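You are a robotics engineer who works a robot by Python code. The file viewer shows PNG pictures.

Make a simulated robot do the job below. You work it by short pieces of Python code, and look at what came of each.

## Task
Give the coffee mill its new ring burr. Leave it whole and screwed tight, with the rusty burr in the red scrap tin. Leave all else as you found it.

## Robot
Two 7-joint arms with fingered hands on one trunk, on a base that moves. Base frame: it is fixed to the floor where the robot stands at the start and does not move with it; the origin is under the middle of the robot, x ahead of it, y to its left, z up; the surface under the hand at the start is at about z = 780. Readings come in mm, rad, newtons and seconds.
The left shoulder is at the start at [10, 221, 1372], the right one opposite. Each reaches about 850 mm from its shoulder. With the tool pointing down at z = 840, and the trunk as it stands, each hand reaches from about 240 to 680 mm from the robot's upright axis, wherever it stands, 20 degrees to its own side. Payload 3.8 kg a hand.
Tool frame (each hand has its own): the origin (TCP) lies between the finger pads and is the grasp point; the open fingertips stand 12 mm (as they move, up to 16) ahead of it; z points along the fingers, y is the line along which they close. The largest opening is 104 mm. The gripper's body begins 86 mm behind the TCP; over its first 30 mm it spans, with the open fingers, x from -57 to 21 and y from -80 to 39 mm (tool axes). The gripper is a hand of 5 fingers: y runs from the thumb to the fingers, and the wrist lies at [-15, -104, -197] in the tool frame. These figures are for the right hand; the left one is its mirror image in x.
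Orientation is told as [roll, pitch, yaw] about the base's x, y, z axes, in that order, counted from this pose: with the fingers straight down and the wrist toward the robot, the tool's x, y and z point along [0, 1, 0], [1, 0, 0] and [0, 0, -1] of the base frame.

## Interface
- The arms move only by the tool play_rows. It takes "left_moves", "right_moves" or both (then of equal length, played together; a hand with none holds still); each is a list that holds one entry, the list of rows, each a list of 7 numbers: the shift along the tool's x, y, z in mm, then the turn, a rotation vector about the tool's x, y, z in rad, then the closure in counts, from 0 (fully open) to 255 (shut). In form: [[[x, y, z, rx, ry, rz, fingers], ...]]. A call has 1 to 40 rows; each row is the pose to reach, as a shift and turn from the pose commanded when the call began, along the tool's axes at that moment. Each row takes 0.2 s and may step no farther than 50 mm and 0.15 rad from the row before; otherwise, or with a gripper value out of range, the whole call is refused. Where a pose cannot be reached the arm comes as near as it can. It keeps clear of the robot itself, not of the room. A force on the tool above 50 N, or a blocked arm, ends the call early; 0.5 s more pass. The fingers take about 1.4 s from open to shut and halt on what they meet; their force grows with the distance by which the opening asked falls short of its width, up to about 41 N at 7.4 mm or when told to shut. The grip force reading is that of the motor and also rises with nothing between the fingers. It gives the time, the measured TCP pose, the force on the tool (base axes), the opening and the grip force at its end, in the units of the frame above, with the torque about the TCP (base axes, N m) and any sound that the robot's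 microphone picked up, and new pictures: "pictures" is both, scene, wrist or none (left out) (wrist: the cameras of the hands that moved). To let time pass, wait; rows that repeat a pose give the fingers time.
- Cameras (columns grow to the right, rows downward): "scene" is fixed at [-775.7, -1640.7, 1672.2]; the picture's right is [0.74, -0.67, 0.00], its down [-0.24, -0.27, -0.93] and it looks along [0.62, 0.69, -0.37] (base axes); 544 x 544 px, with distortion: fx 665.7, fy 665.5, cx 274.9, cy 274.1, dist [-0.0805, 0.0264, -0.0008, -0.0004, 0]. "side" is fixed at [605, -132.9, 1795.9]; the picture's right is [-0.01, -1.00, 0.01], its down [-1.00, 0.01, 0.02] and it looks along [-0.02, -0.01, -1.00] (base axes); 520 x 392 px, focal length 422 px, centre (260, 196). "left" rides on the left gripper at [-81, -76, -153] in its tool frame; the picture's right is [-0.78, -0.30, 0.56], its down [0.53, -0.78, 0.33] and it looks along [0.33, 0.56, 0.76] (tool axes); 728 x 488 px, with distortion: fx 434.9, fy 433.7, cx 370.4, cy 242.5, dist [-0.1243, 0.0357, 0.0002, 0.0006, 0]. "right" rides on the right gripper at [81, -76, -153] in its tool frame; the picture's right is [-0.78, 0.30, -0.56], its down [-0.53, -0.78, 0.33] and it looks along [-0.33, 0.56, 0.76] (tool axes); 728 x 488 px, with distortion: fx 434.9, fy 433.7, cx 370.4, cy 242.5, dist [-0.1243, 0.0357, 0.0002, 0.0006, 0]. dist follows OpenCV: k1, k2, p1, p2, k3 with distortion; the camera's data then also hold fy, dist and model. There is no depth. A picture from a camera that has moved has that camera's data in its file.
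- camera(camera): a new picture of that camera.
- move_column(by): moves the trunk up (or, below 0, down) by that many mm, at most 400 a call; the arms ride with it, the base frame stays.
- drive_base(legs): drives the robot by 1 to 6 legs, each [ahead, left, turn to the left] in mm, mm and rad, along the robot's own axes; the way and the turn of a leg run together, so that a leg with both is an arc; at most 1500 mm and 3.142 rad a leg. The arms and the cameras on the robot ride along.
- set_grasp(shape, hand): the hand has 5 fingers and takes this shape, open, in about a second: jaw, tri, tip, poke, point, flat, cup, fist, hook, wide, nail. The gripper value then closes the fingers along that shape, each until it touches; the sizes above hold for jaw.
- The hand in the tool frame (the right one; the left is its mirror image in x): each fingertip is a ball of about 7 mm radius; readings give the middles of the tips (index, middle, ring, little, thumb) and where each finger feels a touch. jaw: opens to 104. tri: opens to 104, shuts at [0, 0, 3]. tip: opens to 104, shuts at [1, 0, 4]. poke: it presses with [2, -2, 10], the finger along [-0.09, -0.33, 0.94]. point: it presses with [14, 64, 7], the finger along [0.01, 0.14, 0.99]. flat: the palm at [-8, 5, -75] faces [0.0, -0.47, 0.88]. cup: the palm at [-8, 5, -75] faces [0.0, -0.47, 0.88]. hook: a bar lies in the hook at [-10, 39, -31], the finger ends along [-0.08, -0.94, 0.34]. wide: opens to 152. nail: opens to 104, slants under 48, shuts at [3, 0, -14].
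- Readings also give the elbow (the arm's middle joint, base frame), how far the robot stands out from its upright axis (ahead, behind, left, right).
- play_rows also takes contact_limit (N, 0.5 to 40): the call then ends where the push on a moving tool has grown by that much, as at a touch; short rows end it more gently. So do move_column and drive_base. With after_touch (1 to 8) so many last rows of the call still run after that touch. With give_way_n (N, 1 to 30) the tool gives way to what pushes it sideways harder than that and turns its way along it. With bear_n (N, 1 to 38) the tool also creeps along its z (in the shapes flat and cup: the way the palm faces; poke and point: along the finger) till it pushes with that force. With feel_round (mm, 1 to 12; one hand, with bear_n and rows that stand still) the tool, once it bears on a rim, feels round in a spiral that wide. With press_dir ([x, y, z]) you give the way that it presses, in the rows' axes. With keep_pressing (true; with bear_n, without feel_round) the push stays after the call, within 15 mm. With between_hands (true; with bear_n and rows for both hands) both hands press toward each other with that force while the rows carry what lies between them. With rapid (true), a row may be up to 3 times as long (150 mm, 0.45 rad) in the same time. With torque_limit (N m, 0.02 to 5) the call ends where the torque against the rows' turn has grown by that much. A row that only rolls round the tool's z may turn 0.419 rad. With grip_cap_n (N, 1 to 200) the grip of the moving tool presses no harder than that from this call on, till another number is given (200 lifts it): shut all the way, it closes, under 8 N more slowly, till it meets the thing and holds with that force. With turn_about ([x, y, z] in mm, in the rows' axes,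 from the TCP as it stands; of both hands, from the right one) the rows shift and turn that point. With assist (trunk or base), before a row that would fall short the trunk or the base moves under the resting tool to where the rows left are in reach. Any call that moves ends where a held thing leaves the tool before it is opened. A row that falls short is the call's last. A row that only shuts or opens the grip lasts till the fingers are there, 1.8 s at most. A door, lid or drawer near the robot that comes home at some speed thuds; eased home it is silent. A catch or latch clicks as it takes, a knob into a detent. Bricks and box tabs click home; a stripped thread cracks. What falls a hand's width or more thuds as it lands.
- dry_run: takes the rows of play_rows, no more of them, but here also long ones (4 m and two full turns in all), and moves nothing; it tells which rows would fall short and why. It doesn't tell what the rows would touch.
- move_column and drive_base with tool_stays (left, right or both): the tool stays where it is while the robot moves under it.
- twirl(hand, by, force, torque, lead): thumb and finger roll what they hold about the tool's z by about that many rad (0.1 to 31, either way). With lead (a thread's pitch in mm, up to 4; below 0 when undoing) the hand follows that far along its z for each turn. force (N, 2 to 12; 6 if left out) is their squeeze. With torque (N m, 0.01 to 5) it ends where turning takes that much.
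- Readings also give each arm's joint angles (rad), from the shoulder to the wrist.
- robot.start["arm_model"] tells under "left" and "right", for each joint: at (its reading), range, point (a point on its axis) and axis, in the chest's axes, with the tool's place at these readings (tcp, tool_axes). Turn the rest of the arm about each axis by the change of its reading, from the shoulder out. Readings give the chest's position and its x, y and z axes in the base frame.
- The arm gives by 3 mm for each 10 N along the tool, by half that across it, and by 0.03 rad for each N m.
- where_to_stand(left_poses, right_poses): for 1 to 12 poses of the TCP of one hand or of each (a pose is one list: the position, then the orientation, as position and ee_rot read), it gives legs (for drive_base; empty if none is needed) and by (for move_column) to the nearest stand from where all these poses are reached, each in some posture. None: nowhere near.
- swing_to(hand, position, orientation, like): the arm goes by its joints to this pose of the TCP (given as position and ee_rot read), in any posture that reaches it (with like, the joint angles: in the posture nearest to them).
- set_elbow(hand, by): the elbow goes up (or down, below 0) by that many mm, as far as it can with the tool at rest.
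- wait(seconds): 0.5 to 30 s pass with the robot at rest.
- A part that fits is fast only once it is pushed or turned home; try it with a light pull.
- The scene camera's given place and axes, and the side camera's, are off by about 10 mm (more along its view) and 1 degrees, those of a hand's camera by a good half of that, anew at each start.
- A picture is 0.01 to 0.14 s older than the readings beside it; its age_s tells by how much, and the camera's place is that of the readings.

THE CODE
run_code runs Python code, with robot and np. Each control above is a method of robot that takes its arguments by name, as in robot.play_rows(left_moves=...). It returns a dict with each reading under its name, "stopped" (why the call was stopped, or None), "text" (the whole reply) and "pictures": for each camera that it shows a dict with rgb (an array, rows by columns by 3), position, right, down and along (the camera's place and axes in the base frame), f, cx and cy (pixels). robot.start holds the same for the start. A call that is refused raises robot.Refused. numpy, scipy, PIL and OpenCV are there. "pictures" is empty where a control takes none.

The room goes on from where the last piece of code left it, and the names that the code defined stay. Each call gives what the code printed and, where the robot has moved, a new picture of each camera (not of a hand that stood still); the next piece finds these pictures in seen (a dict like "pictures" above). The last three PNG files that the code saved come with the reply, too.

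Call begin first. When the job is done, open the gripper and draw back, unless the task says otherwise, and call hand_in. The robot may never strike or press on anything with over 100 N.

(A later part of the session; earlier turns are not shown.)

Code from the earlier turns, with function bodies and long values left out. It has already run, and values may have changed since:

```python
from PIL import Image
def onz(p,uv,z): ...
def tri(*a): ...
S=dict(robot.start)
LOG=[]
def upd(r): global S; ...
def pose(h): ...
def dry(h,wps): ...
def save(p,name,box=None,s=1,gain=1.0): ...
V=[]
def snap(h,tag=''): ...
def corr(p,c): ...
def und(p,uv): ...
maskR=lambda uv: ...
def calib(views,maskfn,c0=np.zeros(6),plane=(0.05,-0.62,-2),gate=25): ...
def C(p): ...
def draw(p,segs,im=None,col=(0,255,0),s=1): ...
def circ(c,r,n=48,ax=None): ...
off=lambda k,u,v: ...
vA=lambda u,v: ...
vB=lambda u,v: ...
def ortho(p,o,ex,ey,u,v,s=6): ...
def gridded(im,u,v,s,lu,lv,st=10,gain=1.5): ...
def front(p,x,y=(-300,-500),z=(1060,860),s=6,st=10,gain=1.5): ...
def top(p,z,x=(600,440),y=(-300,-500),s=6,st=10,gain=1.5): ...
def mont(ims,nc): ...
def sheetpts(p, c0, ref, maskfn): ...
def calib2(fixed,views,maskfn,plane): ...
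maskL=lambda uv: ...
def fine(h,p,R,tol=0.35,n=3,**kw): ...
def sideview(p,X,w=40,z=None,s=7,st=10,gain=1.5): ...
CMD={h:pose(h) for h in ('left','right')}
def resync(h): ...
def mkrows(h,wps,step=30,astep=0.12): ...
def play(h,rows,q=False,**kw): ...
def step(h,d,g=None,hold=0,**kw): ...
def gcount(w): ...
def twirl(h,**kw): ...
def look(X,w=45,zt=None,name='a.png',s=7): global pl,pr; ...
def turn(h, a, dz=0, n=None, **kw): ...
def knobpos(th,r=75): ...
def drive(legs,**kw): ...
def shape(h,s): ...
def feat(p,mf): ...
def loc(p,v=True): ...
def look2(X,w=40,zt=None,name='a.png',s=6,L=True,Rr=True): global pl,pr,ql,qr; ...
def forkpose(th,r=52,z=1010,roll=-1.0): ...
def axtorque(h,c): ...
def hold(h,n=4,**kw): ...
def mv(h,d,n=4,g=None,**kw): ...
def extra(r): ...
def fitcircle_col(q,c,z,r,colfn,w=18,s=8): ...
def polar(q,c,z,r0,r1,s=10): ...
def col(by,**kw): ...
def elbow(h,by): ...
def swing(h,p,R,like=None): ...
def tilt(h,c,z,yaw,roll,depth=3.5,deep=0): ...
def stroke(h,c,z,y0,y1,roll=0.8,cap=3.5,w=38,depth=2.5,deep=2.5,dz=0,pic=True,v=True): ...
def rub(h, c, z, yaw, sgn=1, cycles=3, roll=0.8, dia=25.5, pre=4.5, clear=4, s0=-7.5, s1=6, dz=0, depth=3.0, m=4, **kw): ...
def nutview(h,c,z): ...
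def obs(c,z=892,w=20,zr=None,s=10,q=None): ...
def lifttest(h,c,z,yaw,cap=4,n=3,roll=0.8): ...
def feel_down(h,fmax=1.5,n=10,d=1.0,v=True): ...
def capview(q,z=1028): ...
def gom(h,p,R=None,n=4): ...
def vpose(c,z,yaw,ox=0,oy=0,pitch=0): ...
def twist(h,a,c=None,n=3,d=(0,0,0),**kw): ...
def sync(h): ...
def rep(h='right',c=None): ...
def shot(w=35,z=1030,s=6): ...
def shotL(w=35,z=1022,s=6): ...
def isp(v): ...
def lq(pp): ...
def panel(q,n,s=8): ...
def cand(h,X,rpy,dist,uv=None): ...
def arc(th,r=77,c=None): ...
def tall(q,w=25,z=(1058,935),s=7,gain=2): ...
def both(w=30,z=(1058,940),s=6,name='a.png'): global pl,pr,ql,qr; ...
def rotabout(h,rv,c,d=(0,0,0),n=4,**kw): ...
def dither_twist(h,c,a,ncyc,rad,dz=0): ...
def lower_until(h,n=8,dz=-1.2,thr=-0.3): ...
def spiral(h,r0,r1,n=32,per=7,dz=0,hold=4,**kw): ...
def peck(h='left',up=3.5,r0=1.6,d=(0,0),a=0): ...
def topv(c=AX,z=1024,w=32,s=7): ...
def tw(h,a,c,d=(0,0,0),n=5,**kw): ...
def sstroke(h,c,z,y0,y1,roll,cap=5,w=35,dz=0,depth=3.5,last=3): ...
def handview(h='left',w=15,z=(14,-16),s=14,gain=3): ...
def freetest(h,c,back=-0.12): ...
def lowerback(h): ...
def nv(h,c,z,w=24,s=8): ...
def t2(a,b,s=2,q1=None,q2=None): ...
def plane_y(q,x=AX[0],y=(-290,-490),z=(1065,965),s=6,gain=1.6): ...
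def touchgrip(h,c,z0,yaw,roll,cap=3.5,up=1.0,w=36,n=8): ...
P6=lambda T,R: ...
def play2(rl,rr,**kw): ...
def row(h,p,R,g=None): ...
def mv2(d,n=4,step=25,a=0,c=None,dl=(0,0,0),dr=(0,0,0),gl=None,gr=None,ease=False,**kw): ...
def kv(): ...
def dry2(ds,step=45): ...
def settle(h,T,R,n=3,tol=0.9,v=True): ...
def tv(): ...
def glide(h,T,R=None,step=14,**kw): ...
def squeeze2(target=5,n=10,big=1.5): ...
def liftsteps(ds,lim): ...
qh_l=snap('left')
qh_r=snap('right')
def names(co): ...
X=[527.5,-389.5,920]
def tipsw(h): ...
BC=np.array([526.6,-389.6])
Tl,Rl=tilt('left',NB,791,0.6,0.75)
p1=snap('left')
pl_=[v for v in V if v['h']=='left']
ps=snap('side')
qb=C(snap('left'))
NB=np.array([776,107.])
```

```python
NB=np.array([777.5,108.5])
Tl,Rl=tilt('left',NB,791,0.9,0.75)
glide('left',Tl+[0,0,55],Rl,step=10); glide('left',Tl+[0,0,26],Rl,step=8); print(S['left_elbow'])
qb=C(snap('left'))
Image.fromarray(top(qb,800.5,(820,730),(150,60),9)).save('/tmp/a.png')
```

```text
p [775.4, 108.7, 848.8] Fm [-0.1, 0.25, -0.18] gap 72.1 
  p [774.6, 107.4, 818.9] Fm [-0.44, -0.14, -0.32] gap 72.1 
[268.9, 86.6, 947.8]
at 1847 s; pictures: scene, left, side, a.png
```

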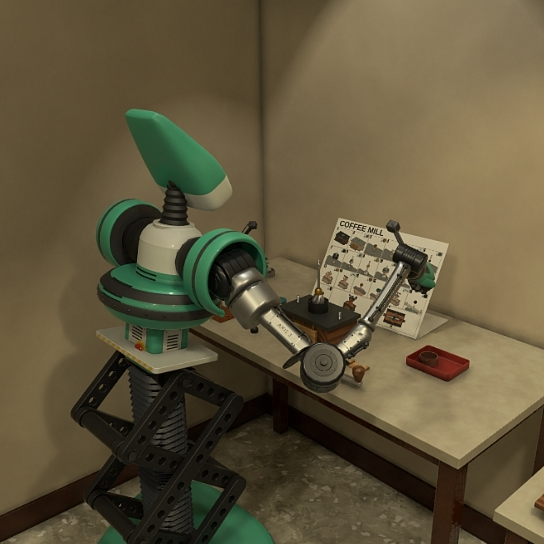

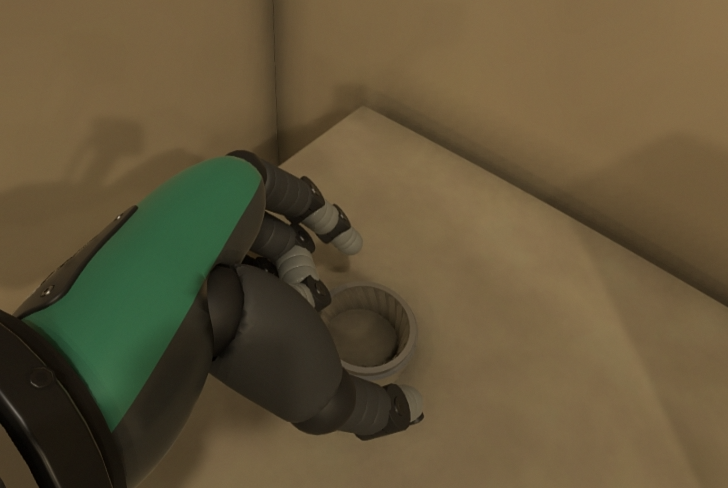

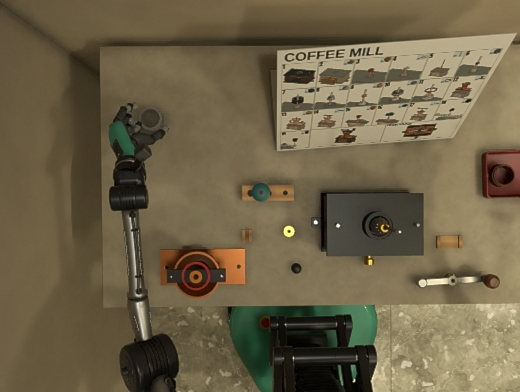

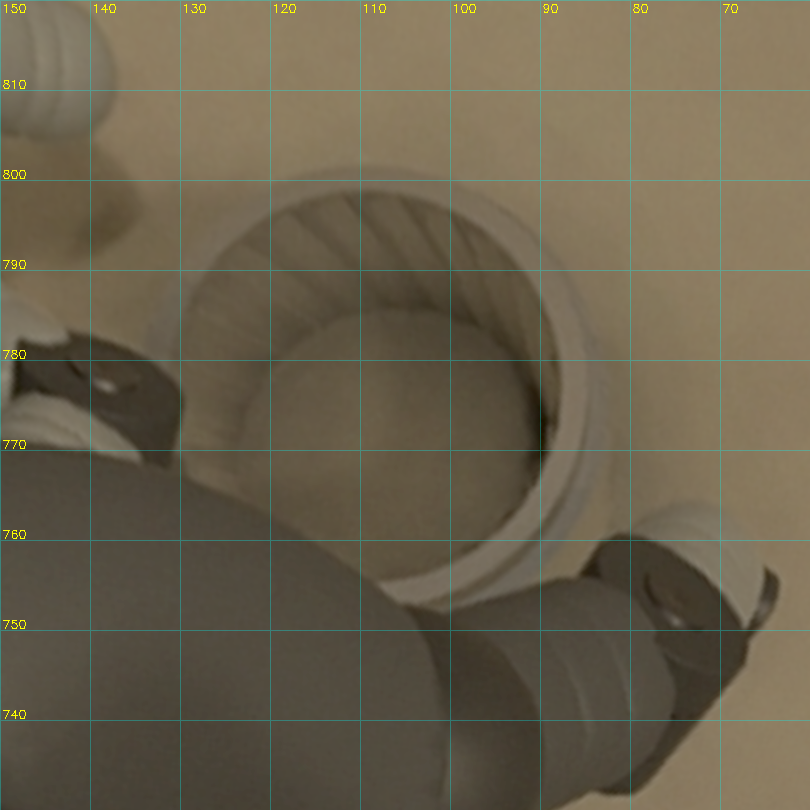

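```python
NB=np.array([777.2,109.1]); Tl,Rl=tilt('left',NB,791.5,0.9,0.75)
glide('left',Tl+[0,0,5],Rl,step=6); settle('left',Tl,Rl)
r=mv('left',[0,0,0],g=gcount(60)); print(tipsw('left')[[0,4]].round(1))
r=mv('left',[0,0,0],g=255,grip_cap_n=4.5,n=5); print(r.get('left_touch')); print(tipsw('left')[[0,4]].round(1))
NB_UP=(pose('left')[0].copy(),CMD['left'][1].copy())
if S['left_finger_gap']>45 and np.linalg.norm(r['left_mean force'])<2.5:
    for d in (2,3,5):
        r=mv('left',[0,0,d])
print(r.get('left_touch'))
```

```text
p [773.9, 110.3, 798.2] Fm [-0.02, 0.52, -0.21] gap 72.1 
t=1849.1 left p=[775.1, 110.5, 793.5] rot=[-0.745, 0.002, 0.902] F=[0.3, 0.2, 0.2] M=[-0.01, -0.01, 0.01] gap=72.1 gf=0.0 stop=None
  d [0 0 0] p [775.4, 110.6, 793.9] Fm [-0.05, -0.12, 0.02] M [0.05, -0.03, -0.01] gap 61.7 0.0 
[[801.1 138.9 791.2]
 [753.2  79.7 792.8]]
  d [0 0 0] p [775.3, 110.7, 793.9] Fm [0.09, -0.07, -0.03] M [0.02, 0.0, 0.02] gap 48.5 4.4 
[[-0.4, 25.6, 3.9], None, None, None, [-0.3, -27.1, 3.3]]
[[796.8 133.7 791.1]
 [756.4  82.9 791.9]]
  d [0 0 2] p [776.2, 110.6, 796.7] Fm [-0.1, 0.24, -1.28] M [0.03, 0.03, 0.0] gap 48.7 4.4 
  d [0 0 3] p [775.4, 110.8, 799.9] Fm [0.21, -0.24, -1.52] M [0.04, 0.0, 0.02] gap 48.7 4.4 
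  d [0 0 5] p [776.3, 111.1, 803.3] Fm [-0.07, -0.3, -1.31] M [0.02, 0.0, -0.04] gap 48.7 4.2 
[[0.1, 26.6, 3.9], None, None, None, [0.2, -27.3, 2.7]]
at 1855 s; pictures: scene, left, side
```

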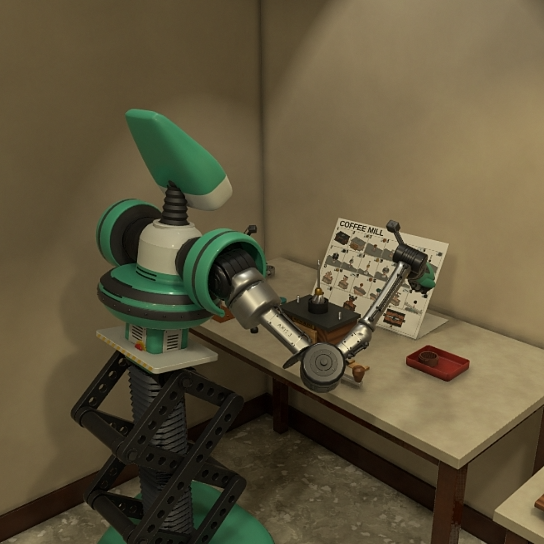

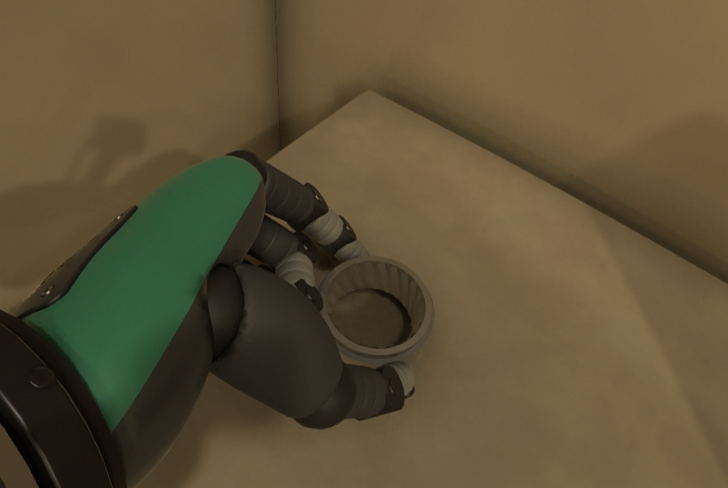

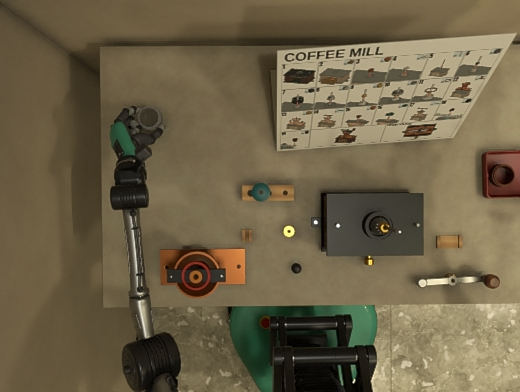

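```python
glide('left',[760,105,900],step=10)
glide('left',[600,20,1066],tilt('left',NB,0,0.4,0.75)[1],step=14)
col(170,tool_stays='both'); print(S['left_finger_gap'],S.get('left_touch'))
Tr,Rr=cand('right',X,[0,-0.95,0.85],270)
glide('right',[530,-560,1020],tilt('right',NB,0,0,0.75)[1],step=18)
print(S['right_elbow'],S['right_joint angles'])
dry('right',[(Tr+[0,-10,50],Rr),(Tr+[0,0,8],Rr)])
Tl,Rl=tilt('left',BC,1064,0,0.75)
dry('left',[([540,-200,1066],Rl),(Tl,Rl),(Tl+[0,0,-154],Rl)])
```

```text
p [759.8, 104.4, 900.8] Fm [0.32, 0.16, -1.46] gap 48.3 
  p [600.0, 20.7, 1065.8] Fm [-0.23, -0.28, -1.5] gap 48.2 
[-378.0, 78.0] [24.2, -298.7, 1307.0] None
48.2 [[-0.4, 26.7, 3.9], None, None, None, [-0.2, -26.1, 2.5]]
right [0, -0.95, 0.85] TCP [ 520. -511.  945.] cam [ 348. -584.  972.] az -47 el 11
  p [530.1, -558.9, 1021.2] Fm [-0.29, 0.24, -0.34] gap 60.0 
[105.2, -701.8, 1081.4] [0.063, 0.67, 0.12, 1.799, 1.293, -1.126, 0.271]
every row is in reach
right fingertips at the last pose, as now bent (base frame): [[536.0, -493.0, 982.0], [499.0, -548.0, 979.0], [506.0, -564.0, 981.0], [510.0, -576.0, 984.0], [507.0, -526.0, 922.0]]
every row is in reach
left fingertips at the last pose, as now bent (base frame): [[559.0, -389.0, 910.0], [524.0, -342.0, 948.0], [522.0, -325.0, 942.0], [521.0, -312.0, 938.0], [495.0, -388.0, 910.0]]
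at 1867 s; pictures: scene, right, left, side
```

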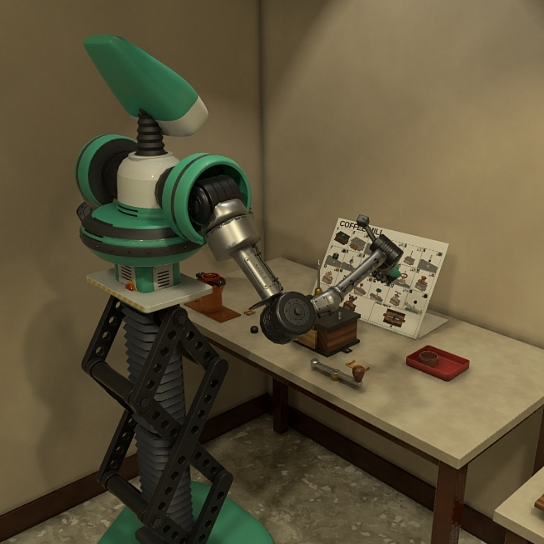

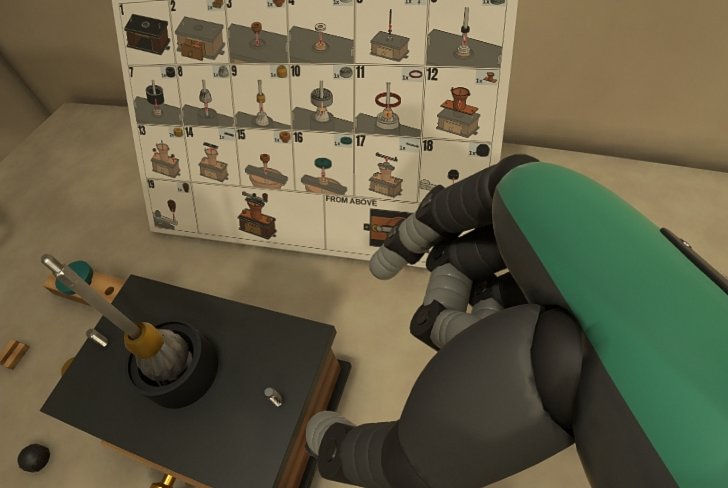

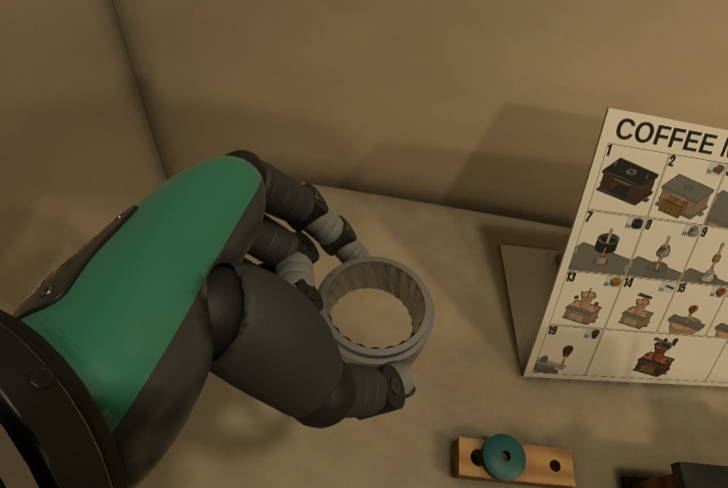

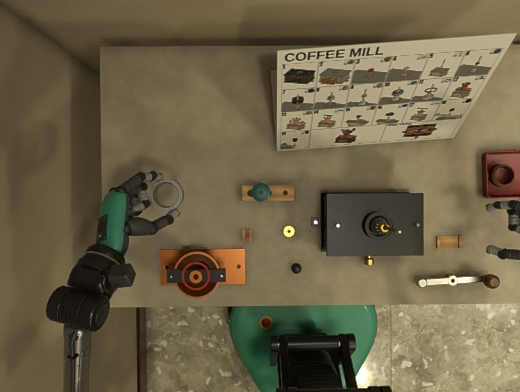

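```python
glide('right',Tr+[0,-10,50],Rr,step=15); glide('right',Tr+[0,0,8],Rr,step=15)
glide('left',[540,-200,1066],Rl,step=15)
glide('left',Tl,Rl,step=12); glide('left',Tl+[0,0,-14],Rl,step=6)
qa=loc(snap('right')); qb=loc(snap('left'))
Image.fromarray(np.hstack([sideview(qa,X,55,z=(1080,1000),s=8),top(qb,S['left_position'][2]+6.6,(567,487),(-345,-435),8)])).save('/tmp/a.png')
```

```text
p [520.1, -522.7, 997.5] Fm [-0.16, 0.28, 0.04] gap 60.0 
  p [518.2, -508.8, 954.1] Fm [0.38, -0.08, 0.03] gap 60.0 
  p [539.3, -198.6, 1067.5] Fm [-0.25, -0.11, -1.17] gap 48.2 
  p [527.4, -386.1, 1066.0] Fm [0.02, -0.32, -1.16] gap 47.6 
  p [526.3, -387.9, 1051.7] Fm [-0.26, 0.01, -1.48] gap 48.2 
right n 2384 E [-0.08 -0.55 -0.3 ] rot [-0.3   2.45 -0.68] tcp [ 518.18 -508.75  954.5 ]
left n 2895 E [-0.89 -0.71 -0.5 ] rot [ 0.3  -0.68 -0.74] tcp [ 527.19 -387.19 1052.2 ]
at 1880 s; pictures: scene, right, left, side, a.png
```

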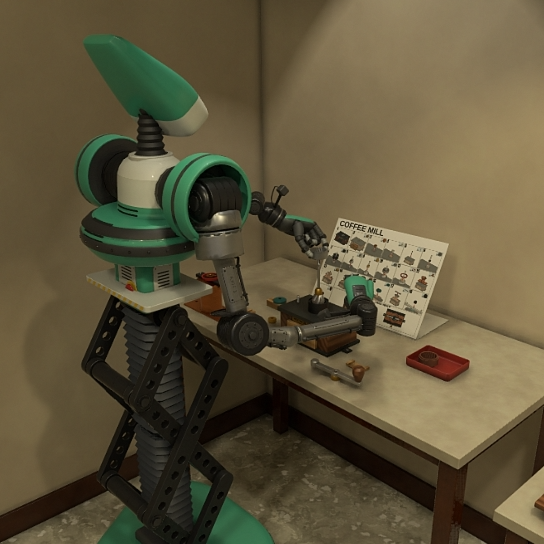

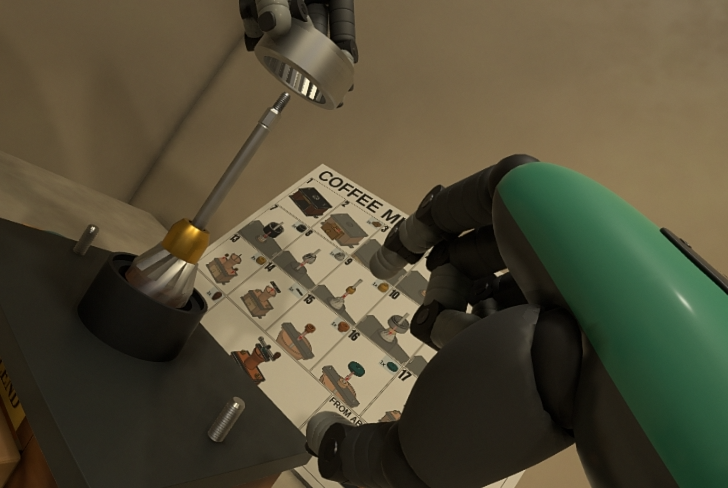

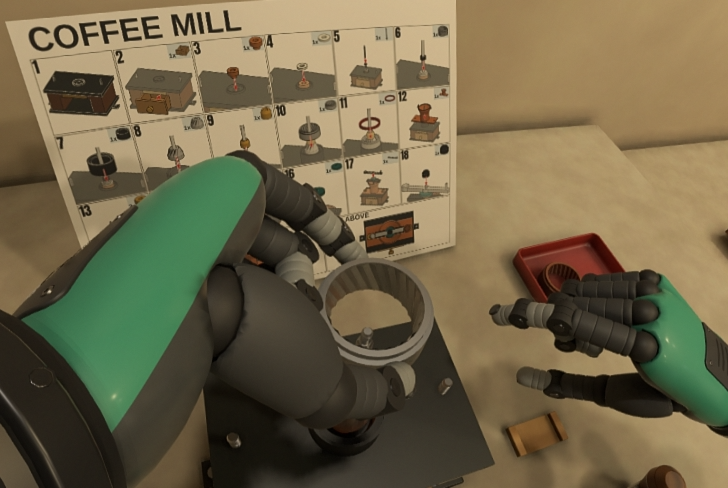

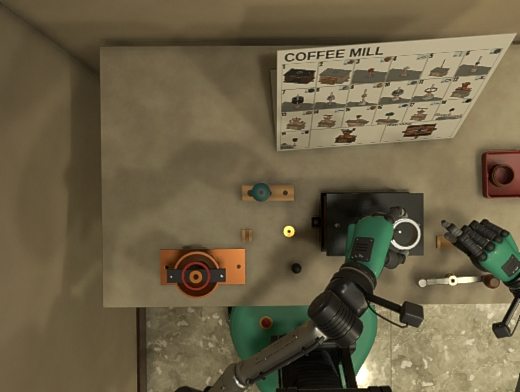

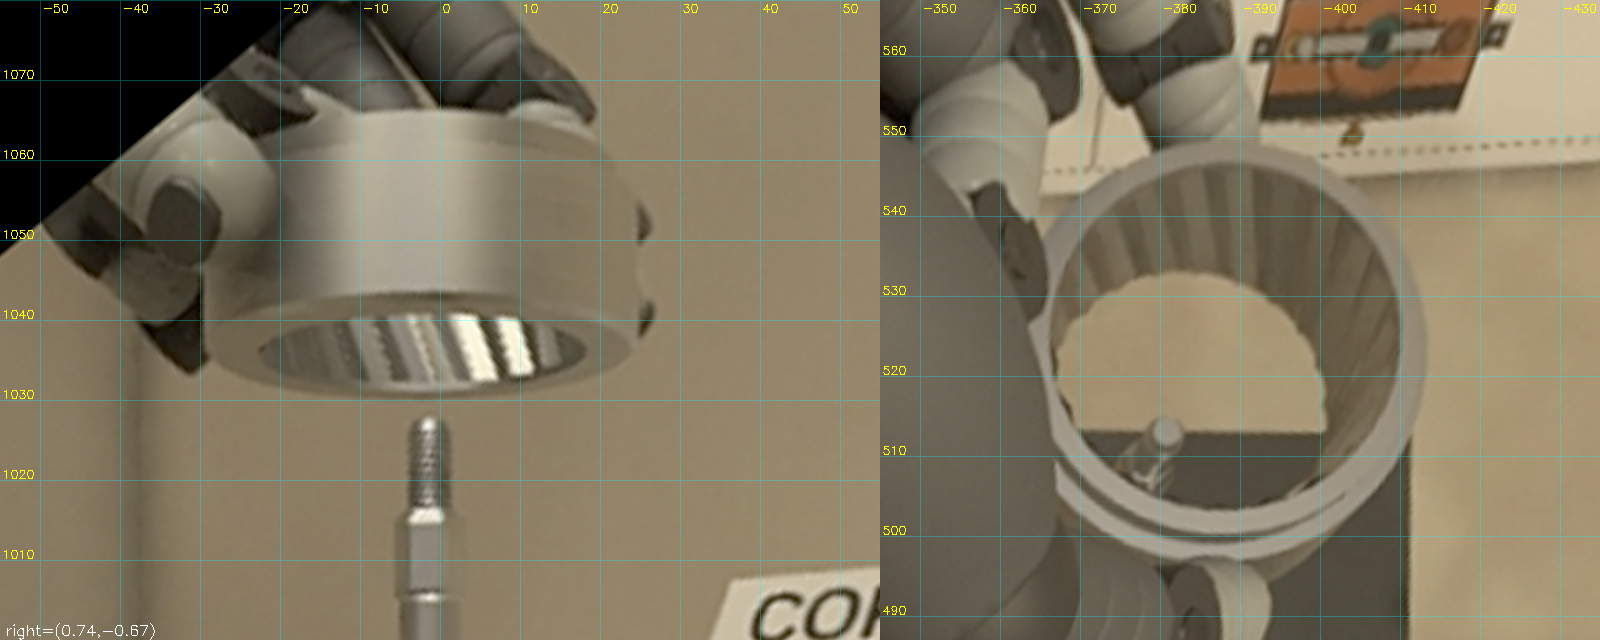

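```python
glide('left',[526.8,-387.5,960],Rl,step=8)
glide('left',[526.8,-387.5,935],Rl,step=5)
settle('left',np.array([526.8,-387.5,922]),Rl)
r=mv('left',[0,0,0])
def bview(zt):
    global qa,qb
    qa=loc(snap('right')); qb=loc(snap('left'))
    Image.fromarray(np.hstack([sideview(qa,X,45,z=(945,885),s=10),top(qb,zt,(557,497),(-355,-425),10)])).save('/tmp/a.png')
bview(S['left_position'][2]+5.5)
```

```text
p [527.9, -386.4, 959.5] Fm [-0.16, -0.29, -2.06] gap 48.3 
  p [526.6, -387.8, 934.8] Fm [-0.23, -0.25, -1.23] gap 48.3 
t=1886.2 left p=[527.0, -387.6, 922.6] rot=[-0.749, 0.001, 0.002] F=[0.1, -0.1, -1.5] M=[0.01, -0.03, 0.03] gap=48.3 gf=4.7 stop=None
  d [0 0 0] p [527.1, -387.9, 922.9] Fm [-0.18, 0.34, -1.3] M [-0.01, 0.0, -0.04] gap 48.3 5.0 
right n 2349 E [-0.1  -0.59 -0.26] rot [-0.32  2.29 -0.69] tcp [ 518.2  -508.71  954.46]
left n 1914 E [-0.01 -1.11  0.16] rot [-1.05  0.61 -0.38] tcp [ 527.11 -386.79  922.74]
at 1887 s; pictures: scene, left, side, a.png
```

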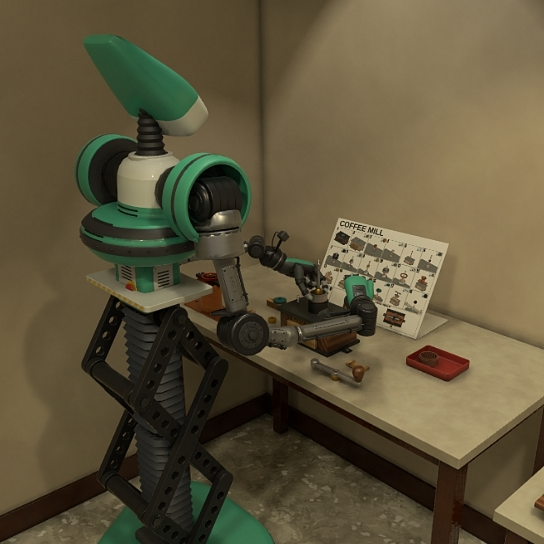

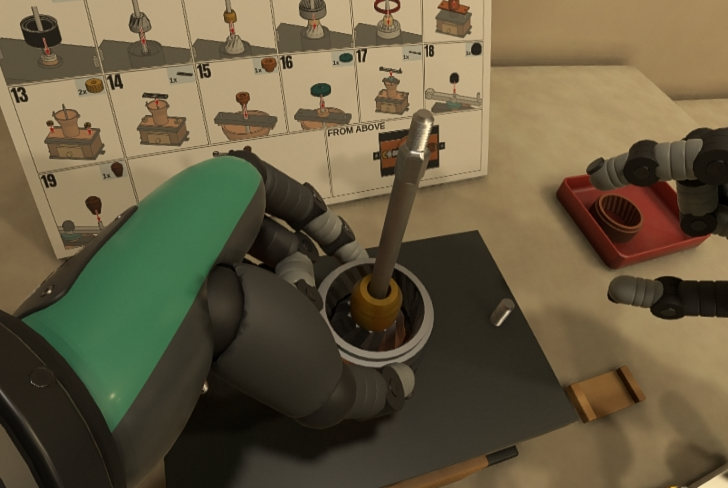

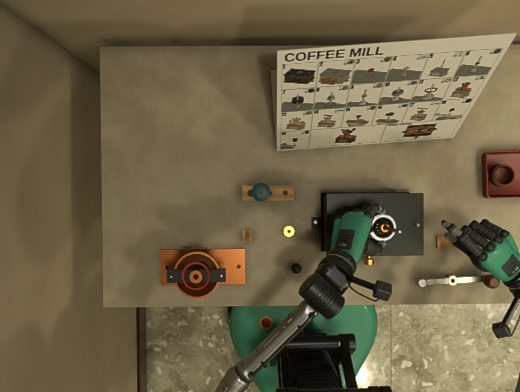

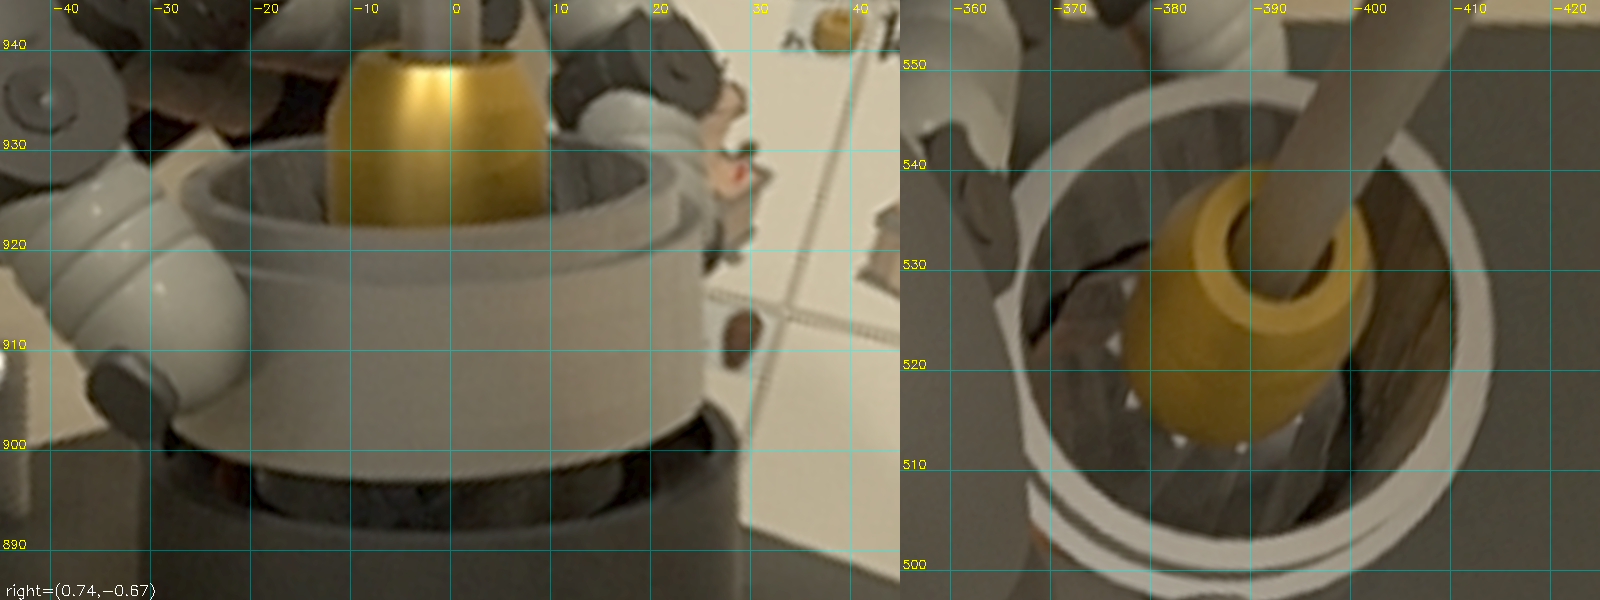

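```python
r=mv('left',[0.8,0,-2])
for i in range(10):
    r=mv('left',[0,0,-1.1])
    if r['left_mean force'][2]>-0.4: break
bview(919.5)
```

```text
d [ 0.8  0.  -2. ] p [525.7, -387.8, 920.0] Fm [-0.26, -0.11, -1.53] M [-0.01, 0.0, -0.01] gap 48.3 4.3 
  d [ 0.   0.  -1.1] p [527.8, -387.8, 919.5] Fm [-0.09, -0.14, -1.44] M [0.0, -0.03, -0.03] gap 48.3 3.8 
  d [ 0.   0.  -1.1] p [527.7, -386.9, 918.7] Fm [-0.46, 0.0, -1.21] M [-0.02, -0.01, 0.01] gap 48.3 4.7 
  d [ 0.   0.  -1.1] p [526.4, -387.2, 916.7] Fm [-0.28, 0.0, -1.49] M [-0.02, -0.01, 0.01] gap 48.9 4.5 
  d [ 0.   0.  -1.1] p [526.4, -386.4, 916.7] Fm [0.39, -0.02, -1.78] M [-0.01, -0.02, 0.01] gap 48.9 4.7 
  d [ 0.   0.  -1.1] p [527.3, -387.5, 915.8] Fm [-0.17, -0.05, -1.13] M [-0.01, 0.0, 0.02] gap 48.9 4.1 
  d [ 0.   0.  -1.1] p [528.2, -387.6, 914.8] Fm [0.18, -0.2, -1.45] M [-0.01, 0.01, -0.01] gap 48.9 4.3 
  d [ 0.   0.  -1.1] p [527.0, -386.5, 912.9] Fm [0.22, 0.48, 0.45] M [0.0, 0.02, -0.02] gap 49.2 4.5 
right n 2356 E [-0.11 -0.61 -0.32] rot [-0.31  2.79 -0.76] tcp [ 518.11 -508.59  954.52]
left n 1835 E [ 0.67 -1.09 -0.5 ] rot [-0.53  0.87 -1.16] tcp [ 526.33 -385.41  913.4 ]
at 1894 s; pictures: scene, left, side, a.png
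```

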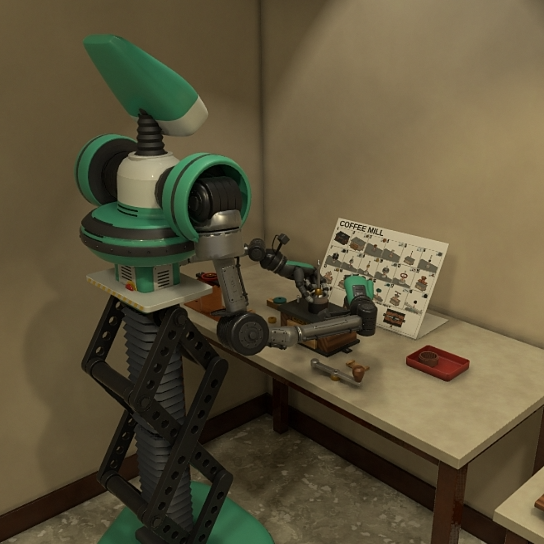

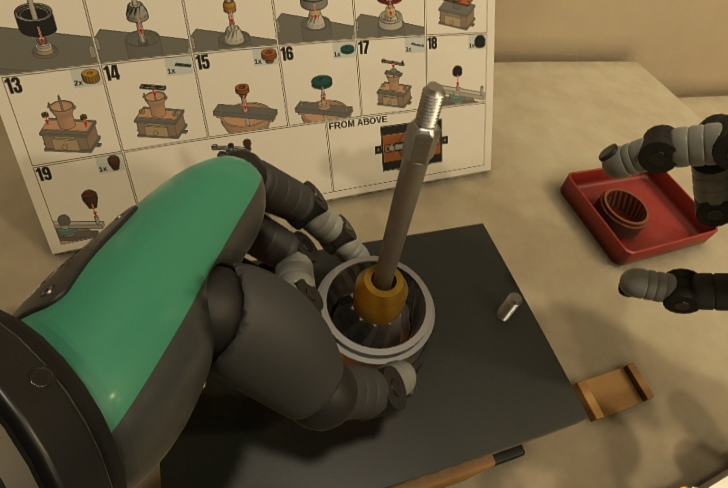

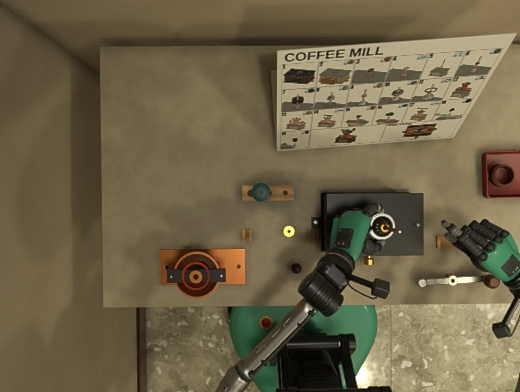

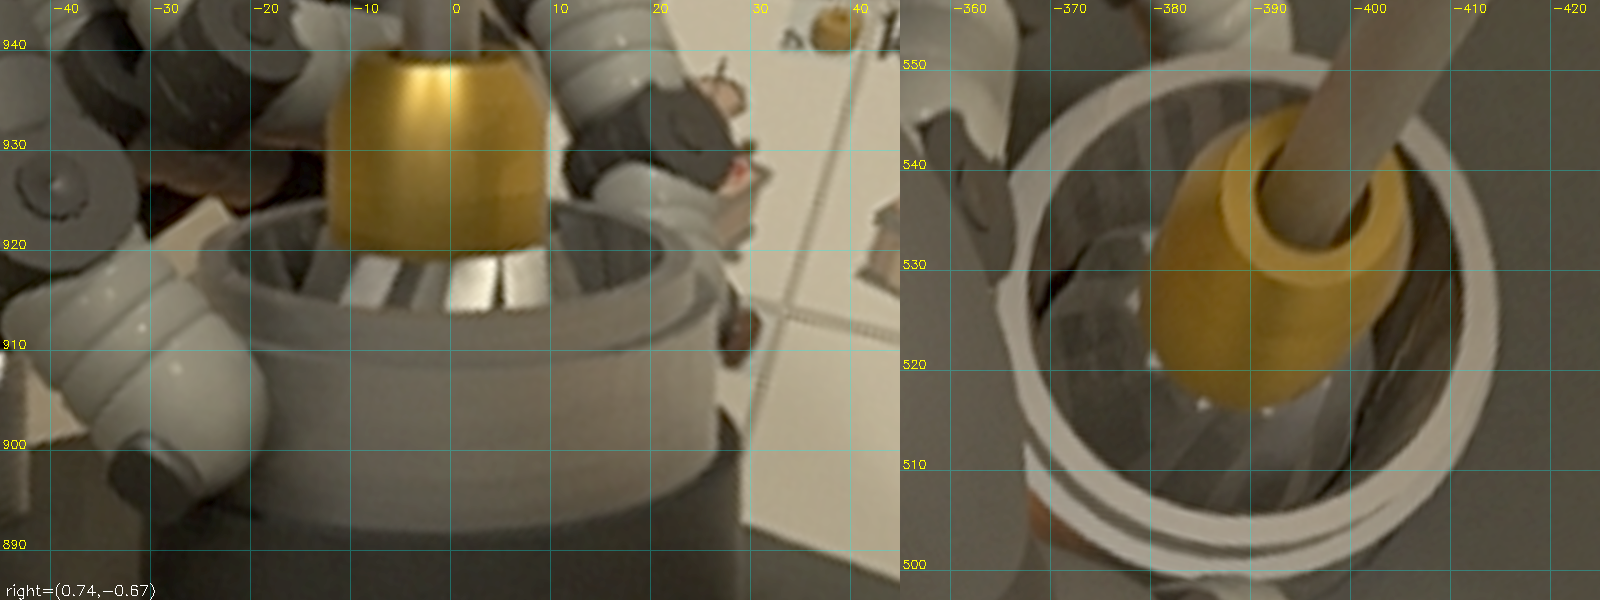

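```python
r=mv('left',[0,0,0.3],g=gcount(68),n=4)
r=mv('left',[0,0,12],n=2)
glide('left',CMD['left'][0]+[0,45,25],step=10)
bview(919.5)
```

```text
d [0.  0.  0.3] p [526.9, -386.6, 912.6] Fm [-0.07, 0.21, -0.09] M [-0.02, 0.01, 0.01] gap 67.0 0.1 
  d [ 0  0 12] p [527.9, -387.2, 926.0] Fm None M [0.03, 0.0, 0.01] gap 67.0 0.1 
  p [527.6, -342.7, 950.4] Fm [0.0, 0.25, 0.27] gap 67.0 
right n 2466 E [ 0.   -0.53 -0.36] rot [-0.47  2.71 -0.85] tcp [ 518.   -508.67  954.66]
left n 2465 E [-0.47 -0.73  0.59] rot [-1.75  1.67 -1.12] tcp [ 528.07 -341.97  949.81]
at 1899 s; pictures: scene, left, side, a.png
```

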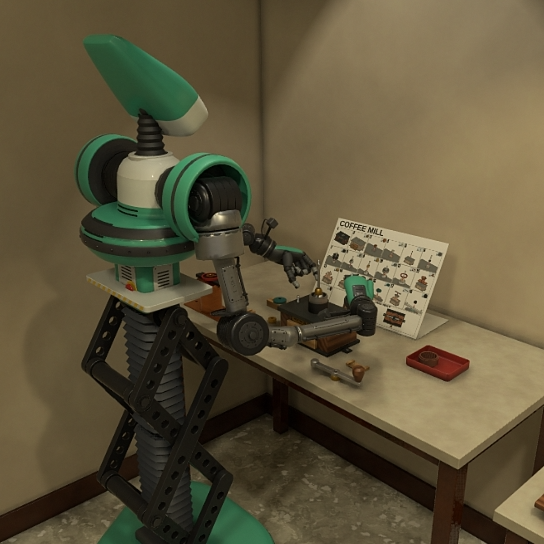

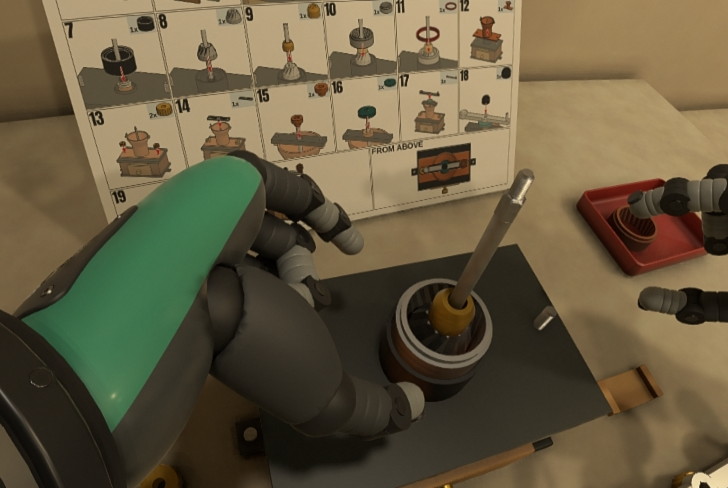

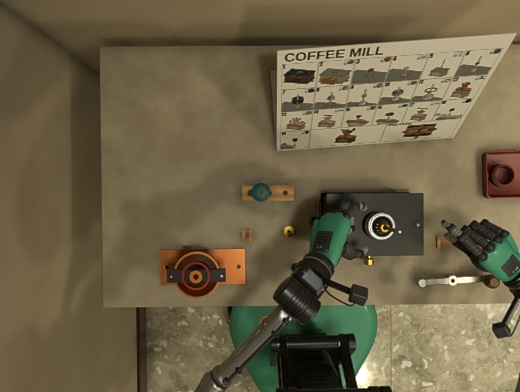

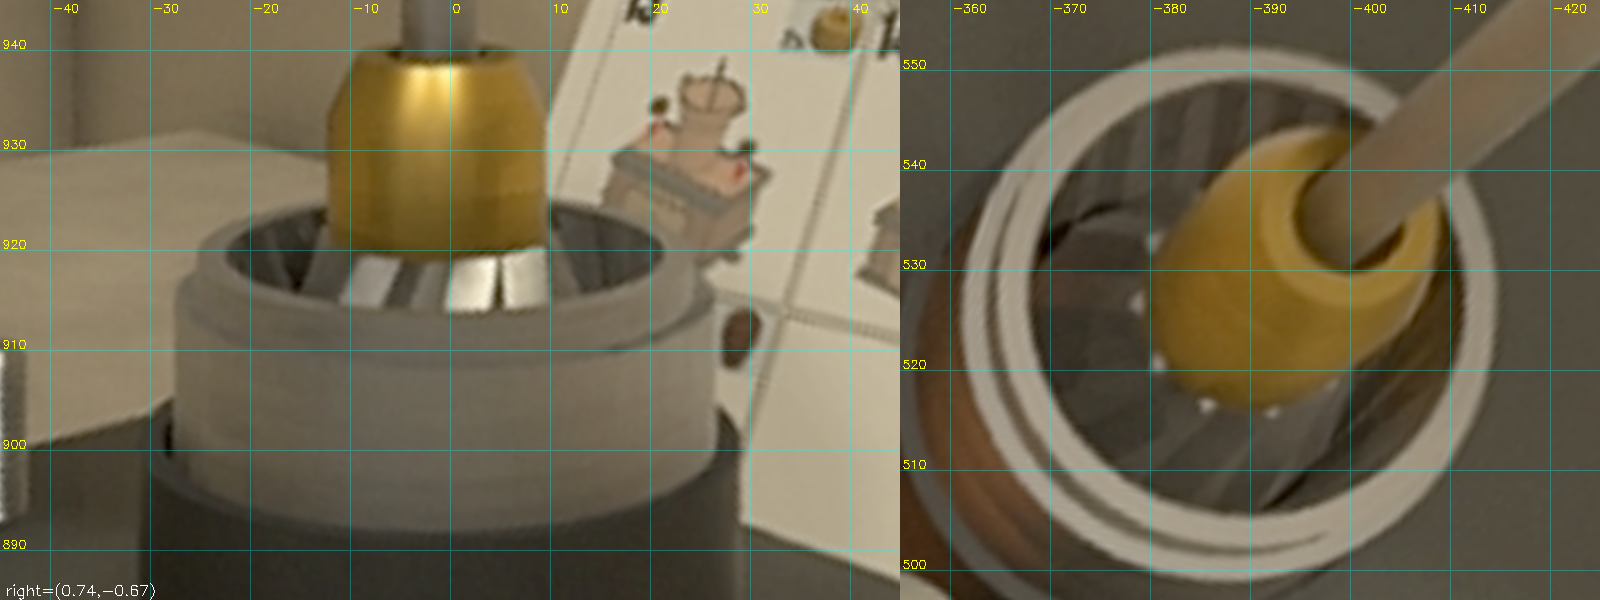

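```python
glide('left',[520,-300,1000],step=15)
GP=np.array([429.0,-3.6]); Tl,Rl=tilt('left',GP,894.2,0,0.65)
glide('left',[440,5,990],Rl,step=18)
play('left',[[0,0,0,0,0,0,gcount(72)]],q=True)
glide('left',Tl+[0,0,20],Rl,step=12)
qb=loc(snap('left'))
Image.fromarray(top(qb,897,(470,390),(40,-50),9)).save('/tmp/a.png')
```

```text
p [519.6, -299.7, 998.8] Fm [-0.08, 0.46, 0.23] gap 67.0 
  p [441.2, 4.9, 990.7] Fm [0.43, -0.43, 0.27] gap 67.0 
  p [429.1, -1.7, 917.5] Fm [0.11, 0.27, -0.16] gap 70.4 
left n 924 E [-0.01 -1.32  0.08] rot [-0.75  0.29 -0.3 ] tcp [429.11  -0.38 917.42]
at 1907 s; pictures: scene, left, side, a.png
```

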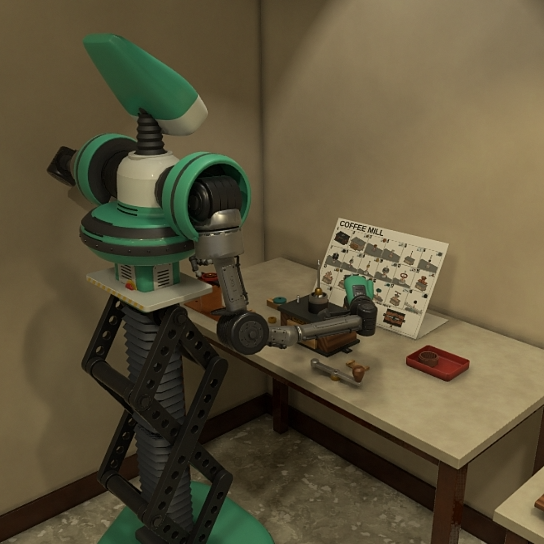

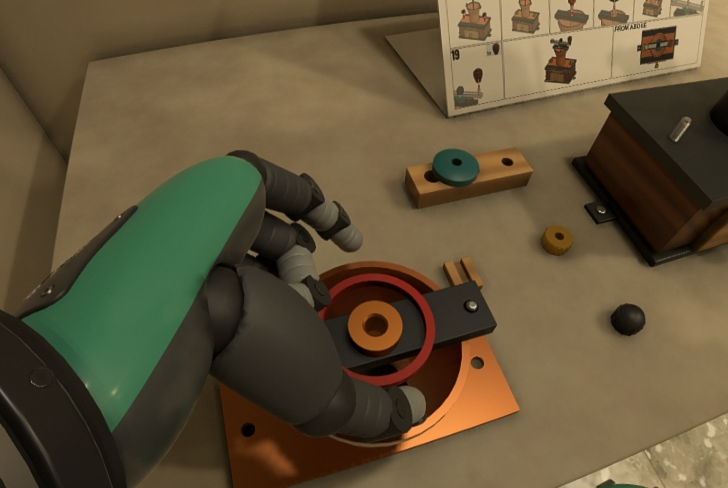

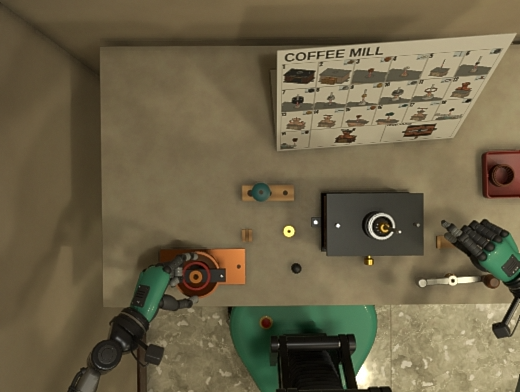

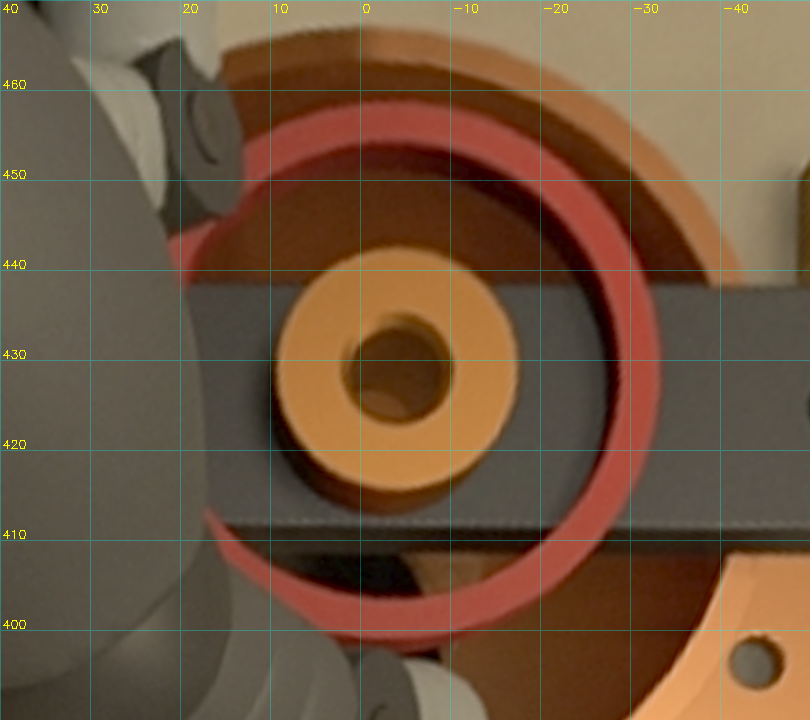

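```python
GP=np.array([429.0,-4.4]); Tl,Rl=tilt('left',GP,894.2,0,0.65)
glide('left',Tl+[0,0,4],Rl,step=6); settle('left',Tl,Rl)
r=mv('left',[0,0,0],g=gcount(65)); print(tipsw('left')[[0,4]].round(1))
tz=tipsw('left')[[0,4],2].mean()
if abs(tz-894.2)>0.9: r=mv('left',[0,0,894.2-tz]); print(tipsw('left')[[0,4]].round(1))
r=mv('left',[0,0,0],g=255,grip_cap_n=3.5,n=5); print(r.get('left_touch')); print(tipsw('left')[[0,4]].round(1))
GK_UP=(pose('left')[0].copy(),CMD['left'][1].copy())
if S['left_finger_gap']>50 and np.linalg.norm(r['left_mean force'])<2.5:
    for d in (2,4,8):
        r=mv('left',[0,0,d])
print(r.get('left_touch'))
```

```text
p [429.1, -1.8, 901.8] Fm [0.41, 0.37, -0.27] gap 70.4 
t=1910.3 left p=[427.9, -1.5, 895.7] rot=[-0.648, 0.001, -0.001] F=[0.0, 0.6, 0.3] M=[-0.02, 0.02, -0.03] gap=70.4 gf=0.0 stop=None
  d [0 0 0] p [427.9, -1.6, 895.7] Fm [0.03, 0.0, -0.03] M [0.02, 0.02, 0.0] gap 67.0 0.0 
[[468.4  -4.4 892.2]
 [386.8  -3.8 893.2]]
  d [0.   0.   1.52] p [427.6, -1.1, 898.7] Fm [0.0, 0.02, 0.44] M [0.02, -0.01, -0.04] gap 67.0 0.2 
[[468.1  -3.9 895.2]
 [386.5  -3.3 896.2]]
  d [0 0 0] p [427.6, -1.0, 898.7] Fm [0.12, -0.02, 0.08] M [-0.02, -0.04, 0.02] gap 55.0 3.6 
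[[-0.3, 29.9, 3.0], None, None, None, [-0.6, -28.4, 2.5]]
[[462.3  -3.5 895.7]
 [393.2  -3.1 896.2]]
  d [0 0 2] p [429.9, -1.8, 899.9] Fm [0.11, 0.3, -0.2] M [-0.01, 0.01, 0.04] gap 55.1 3.5 
  d [0 0 4] p [428.6, -1.0, 902.6] Fm [-0.05, -0.15, 0.13] M [0.0, -0.01, -0.04] gap 55.3 3.1 
  d [0 0 8] p [428.8, -2.3, 911.7] Fm [0.19, -0.06, 0.31] M [-0.01, -0.01, 0.0] gap 55.4 3.7 
[[-0.1, 29.3, 4.1], None, None, None, [1.3, -29.4, 3.3]]
at 1917 s; pictures: scene, left, side
```

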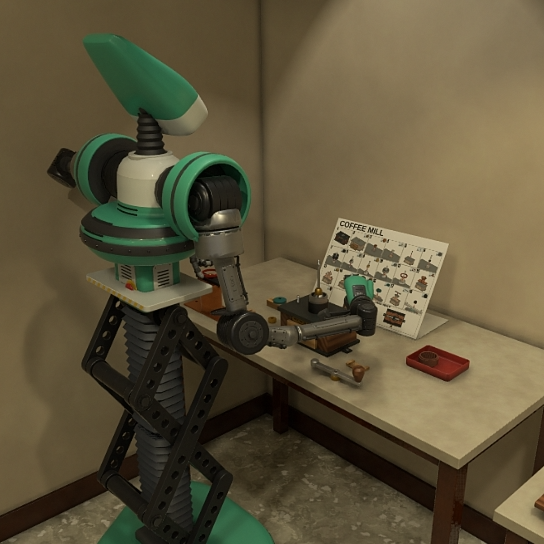

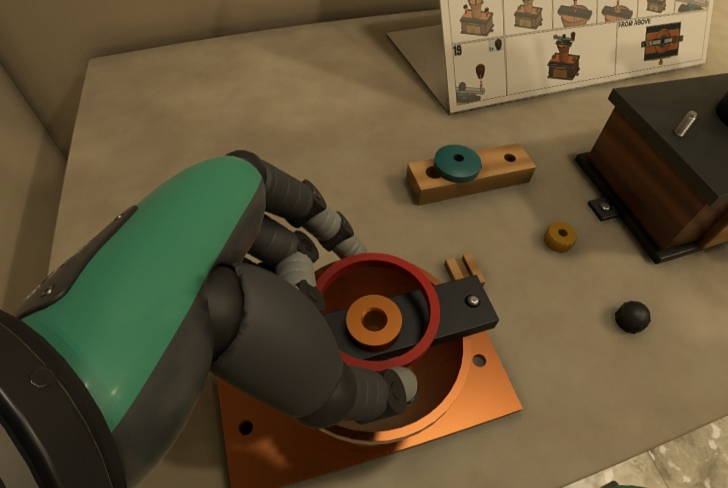

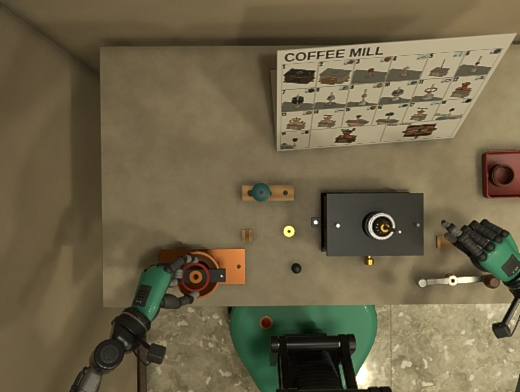

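```python
Rl=CMD['left'][1]
glide('left',[440,-10,1040],step=12)
glide('left',[520,-300,1064],step=16)
BC2=np.array([527.4,-389.8]); Tl,Rl=tilt('left',BC2+[0,-0.5],1060,0,0.65)
r=glide('left',Tl,Rl,step=10); print(r.get('left_touch'))
if S['left_finger_gap']>50:
    glide('left',Tl+[0,0,-100],Rl,step=9)
    glide('left',Tl+[0,0,-128],Rl,step=6)
    r=mv('left',[0,0,0])
    bview(S['left_position'][2]-1.7)
```

```text
p [441.1, -10.3, 1039.3] Fm [-0.1, -0.34, -0.01] gap 55.4 
  p [519.6, -300.2, 1064.0] Fm [0.07, 0.17, 0.21] gap 55.3 
  p [526.0, -388.2, 1064.6] Fm [0.24, -0.09, -0.39] gap 55.3 
[[0.1, 30.1, 3.8], None, None, None, [1.3, -28.9, 2.8]]
  p [527.8, -387.8, 963.5] Fm [0.05, -0.47, 0.12] gap 55.3 
  p [527.3, -390.4, 935.5] Fm [0.14, -0.16, -0.16] gap 55.3 
  d [0 0 0] p [527.4, -390.5, 935.7] Fm [0.2, 0.01, -0.08] M [0.01, -0.01, 0.01] gap 55.3 3.5 
right n 2314 E [-0.04 -0.58 -0.3 ] rot [-0.44  2.56 -0.9 ] tcp [ 518.04 -508.62  954.5 ]
left n 2083 E [-0.51 -0.82 -0.37] rot [ 0.35 -0.07 -0.03] tcp [ 527.91 -389.68  936.07]
at 1932 s; pictures: scene, left, side, a.png
```

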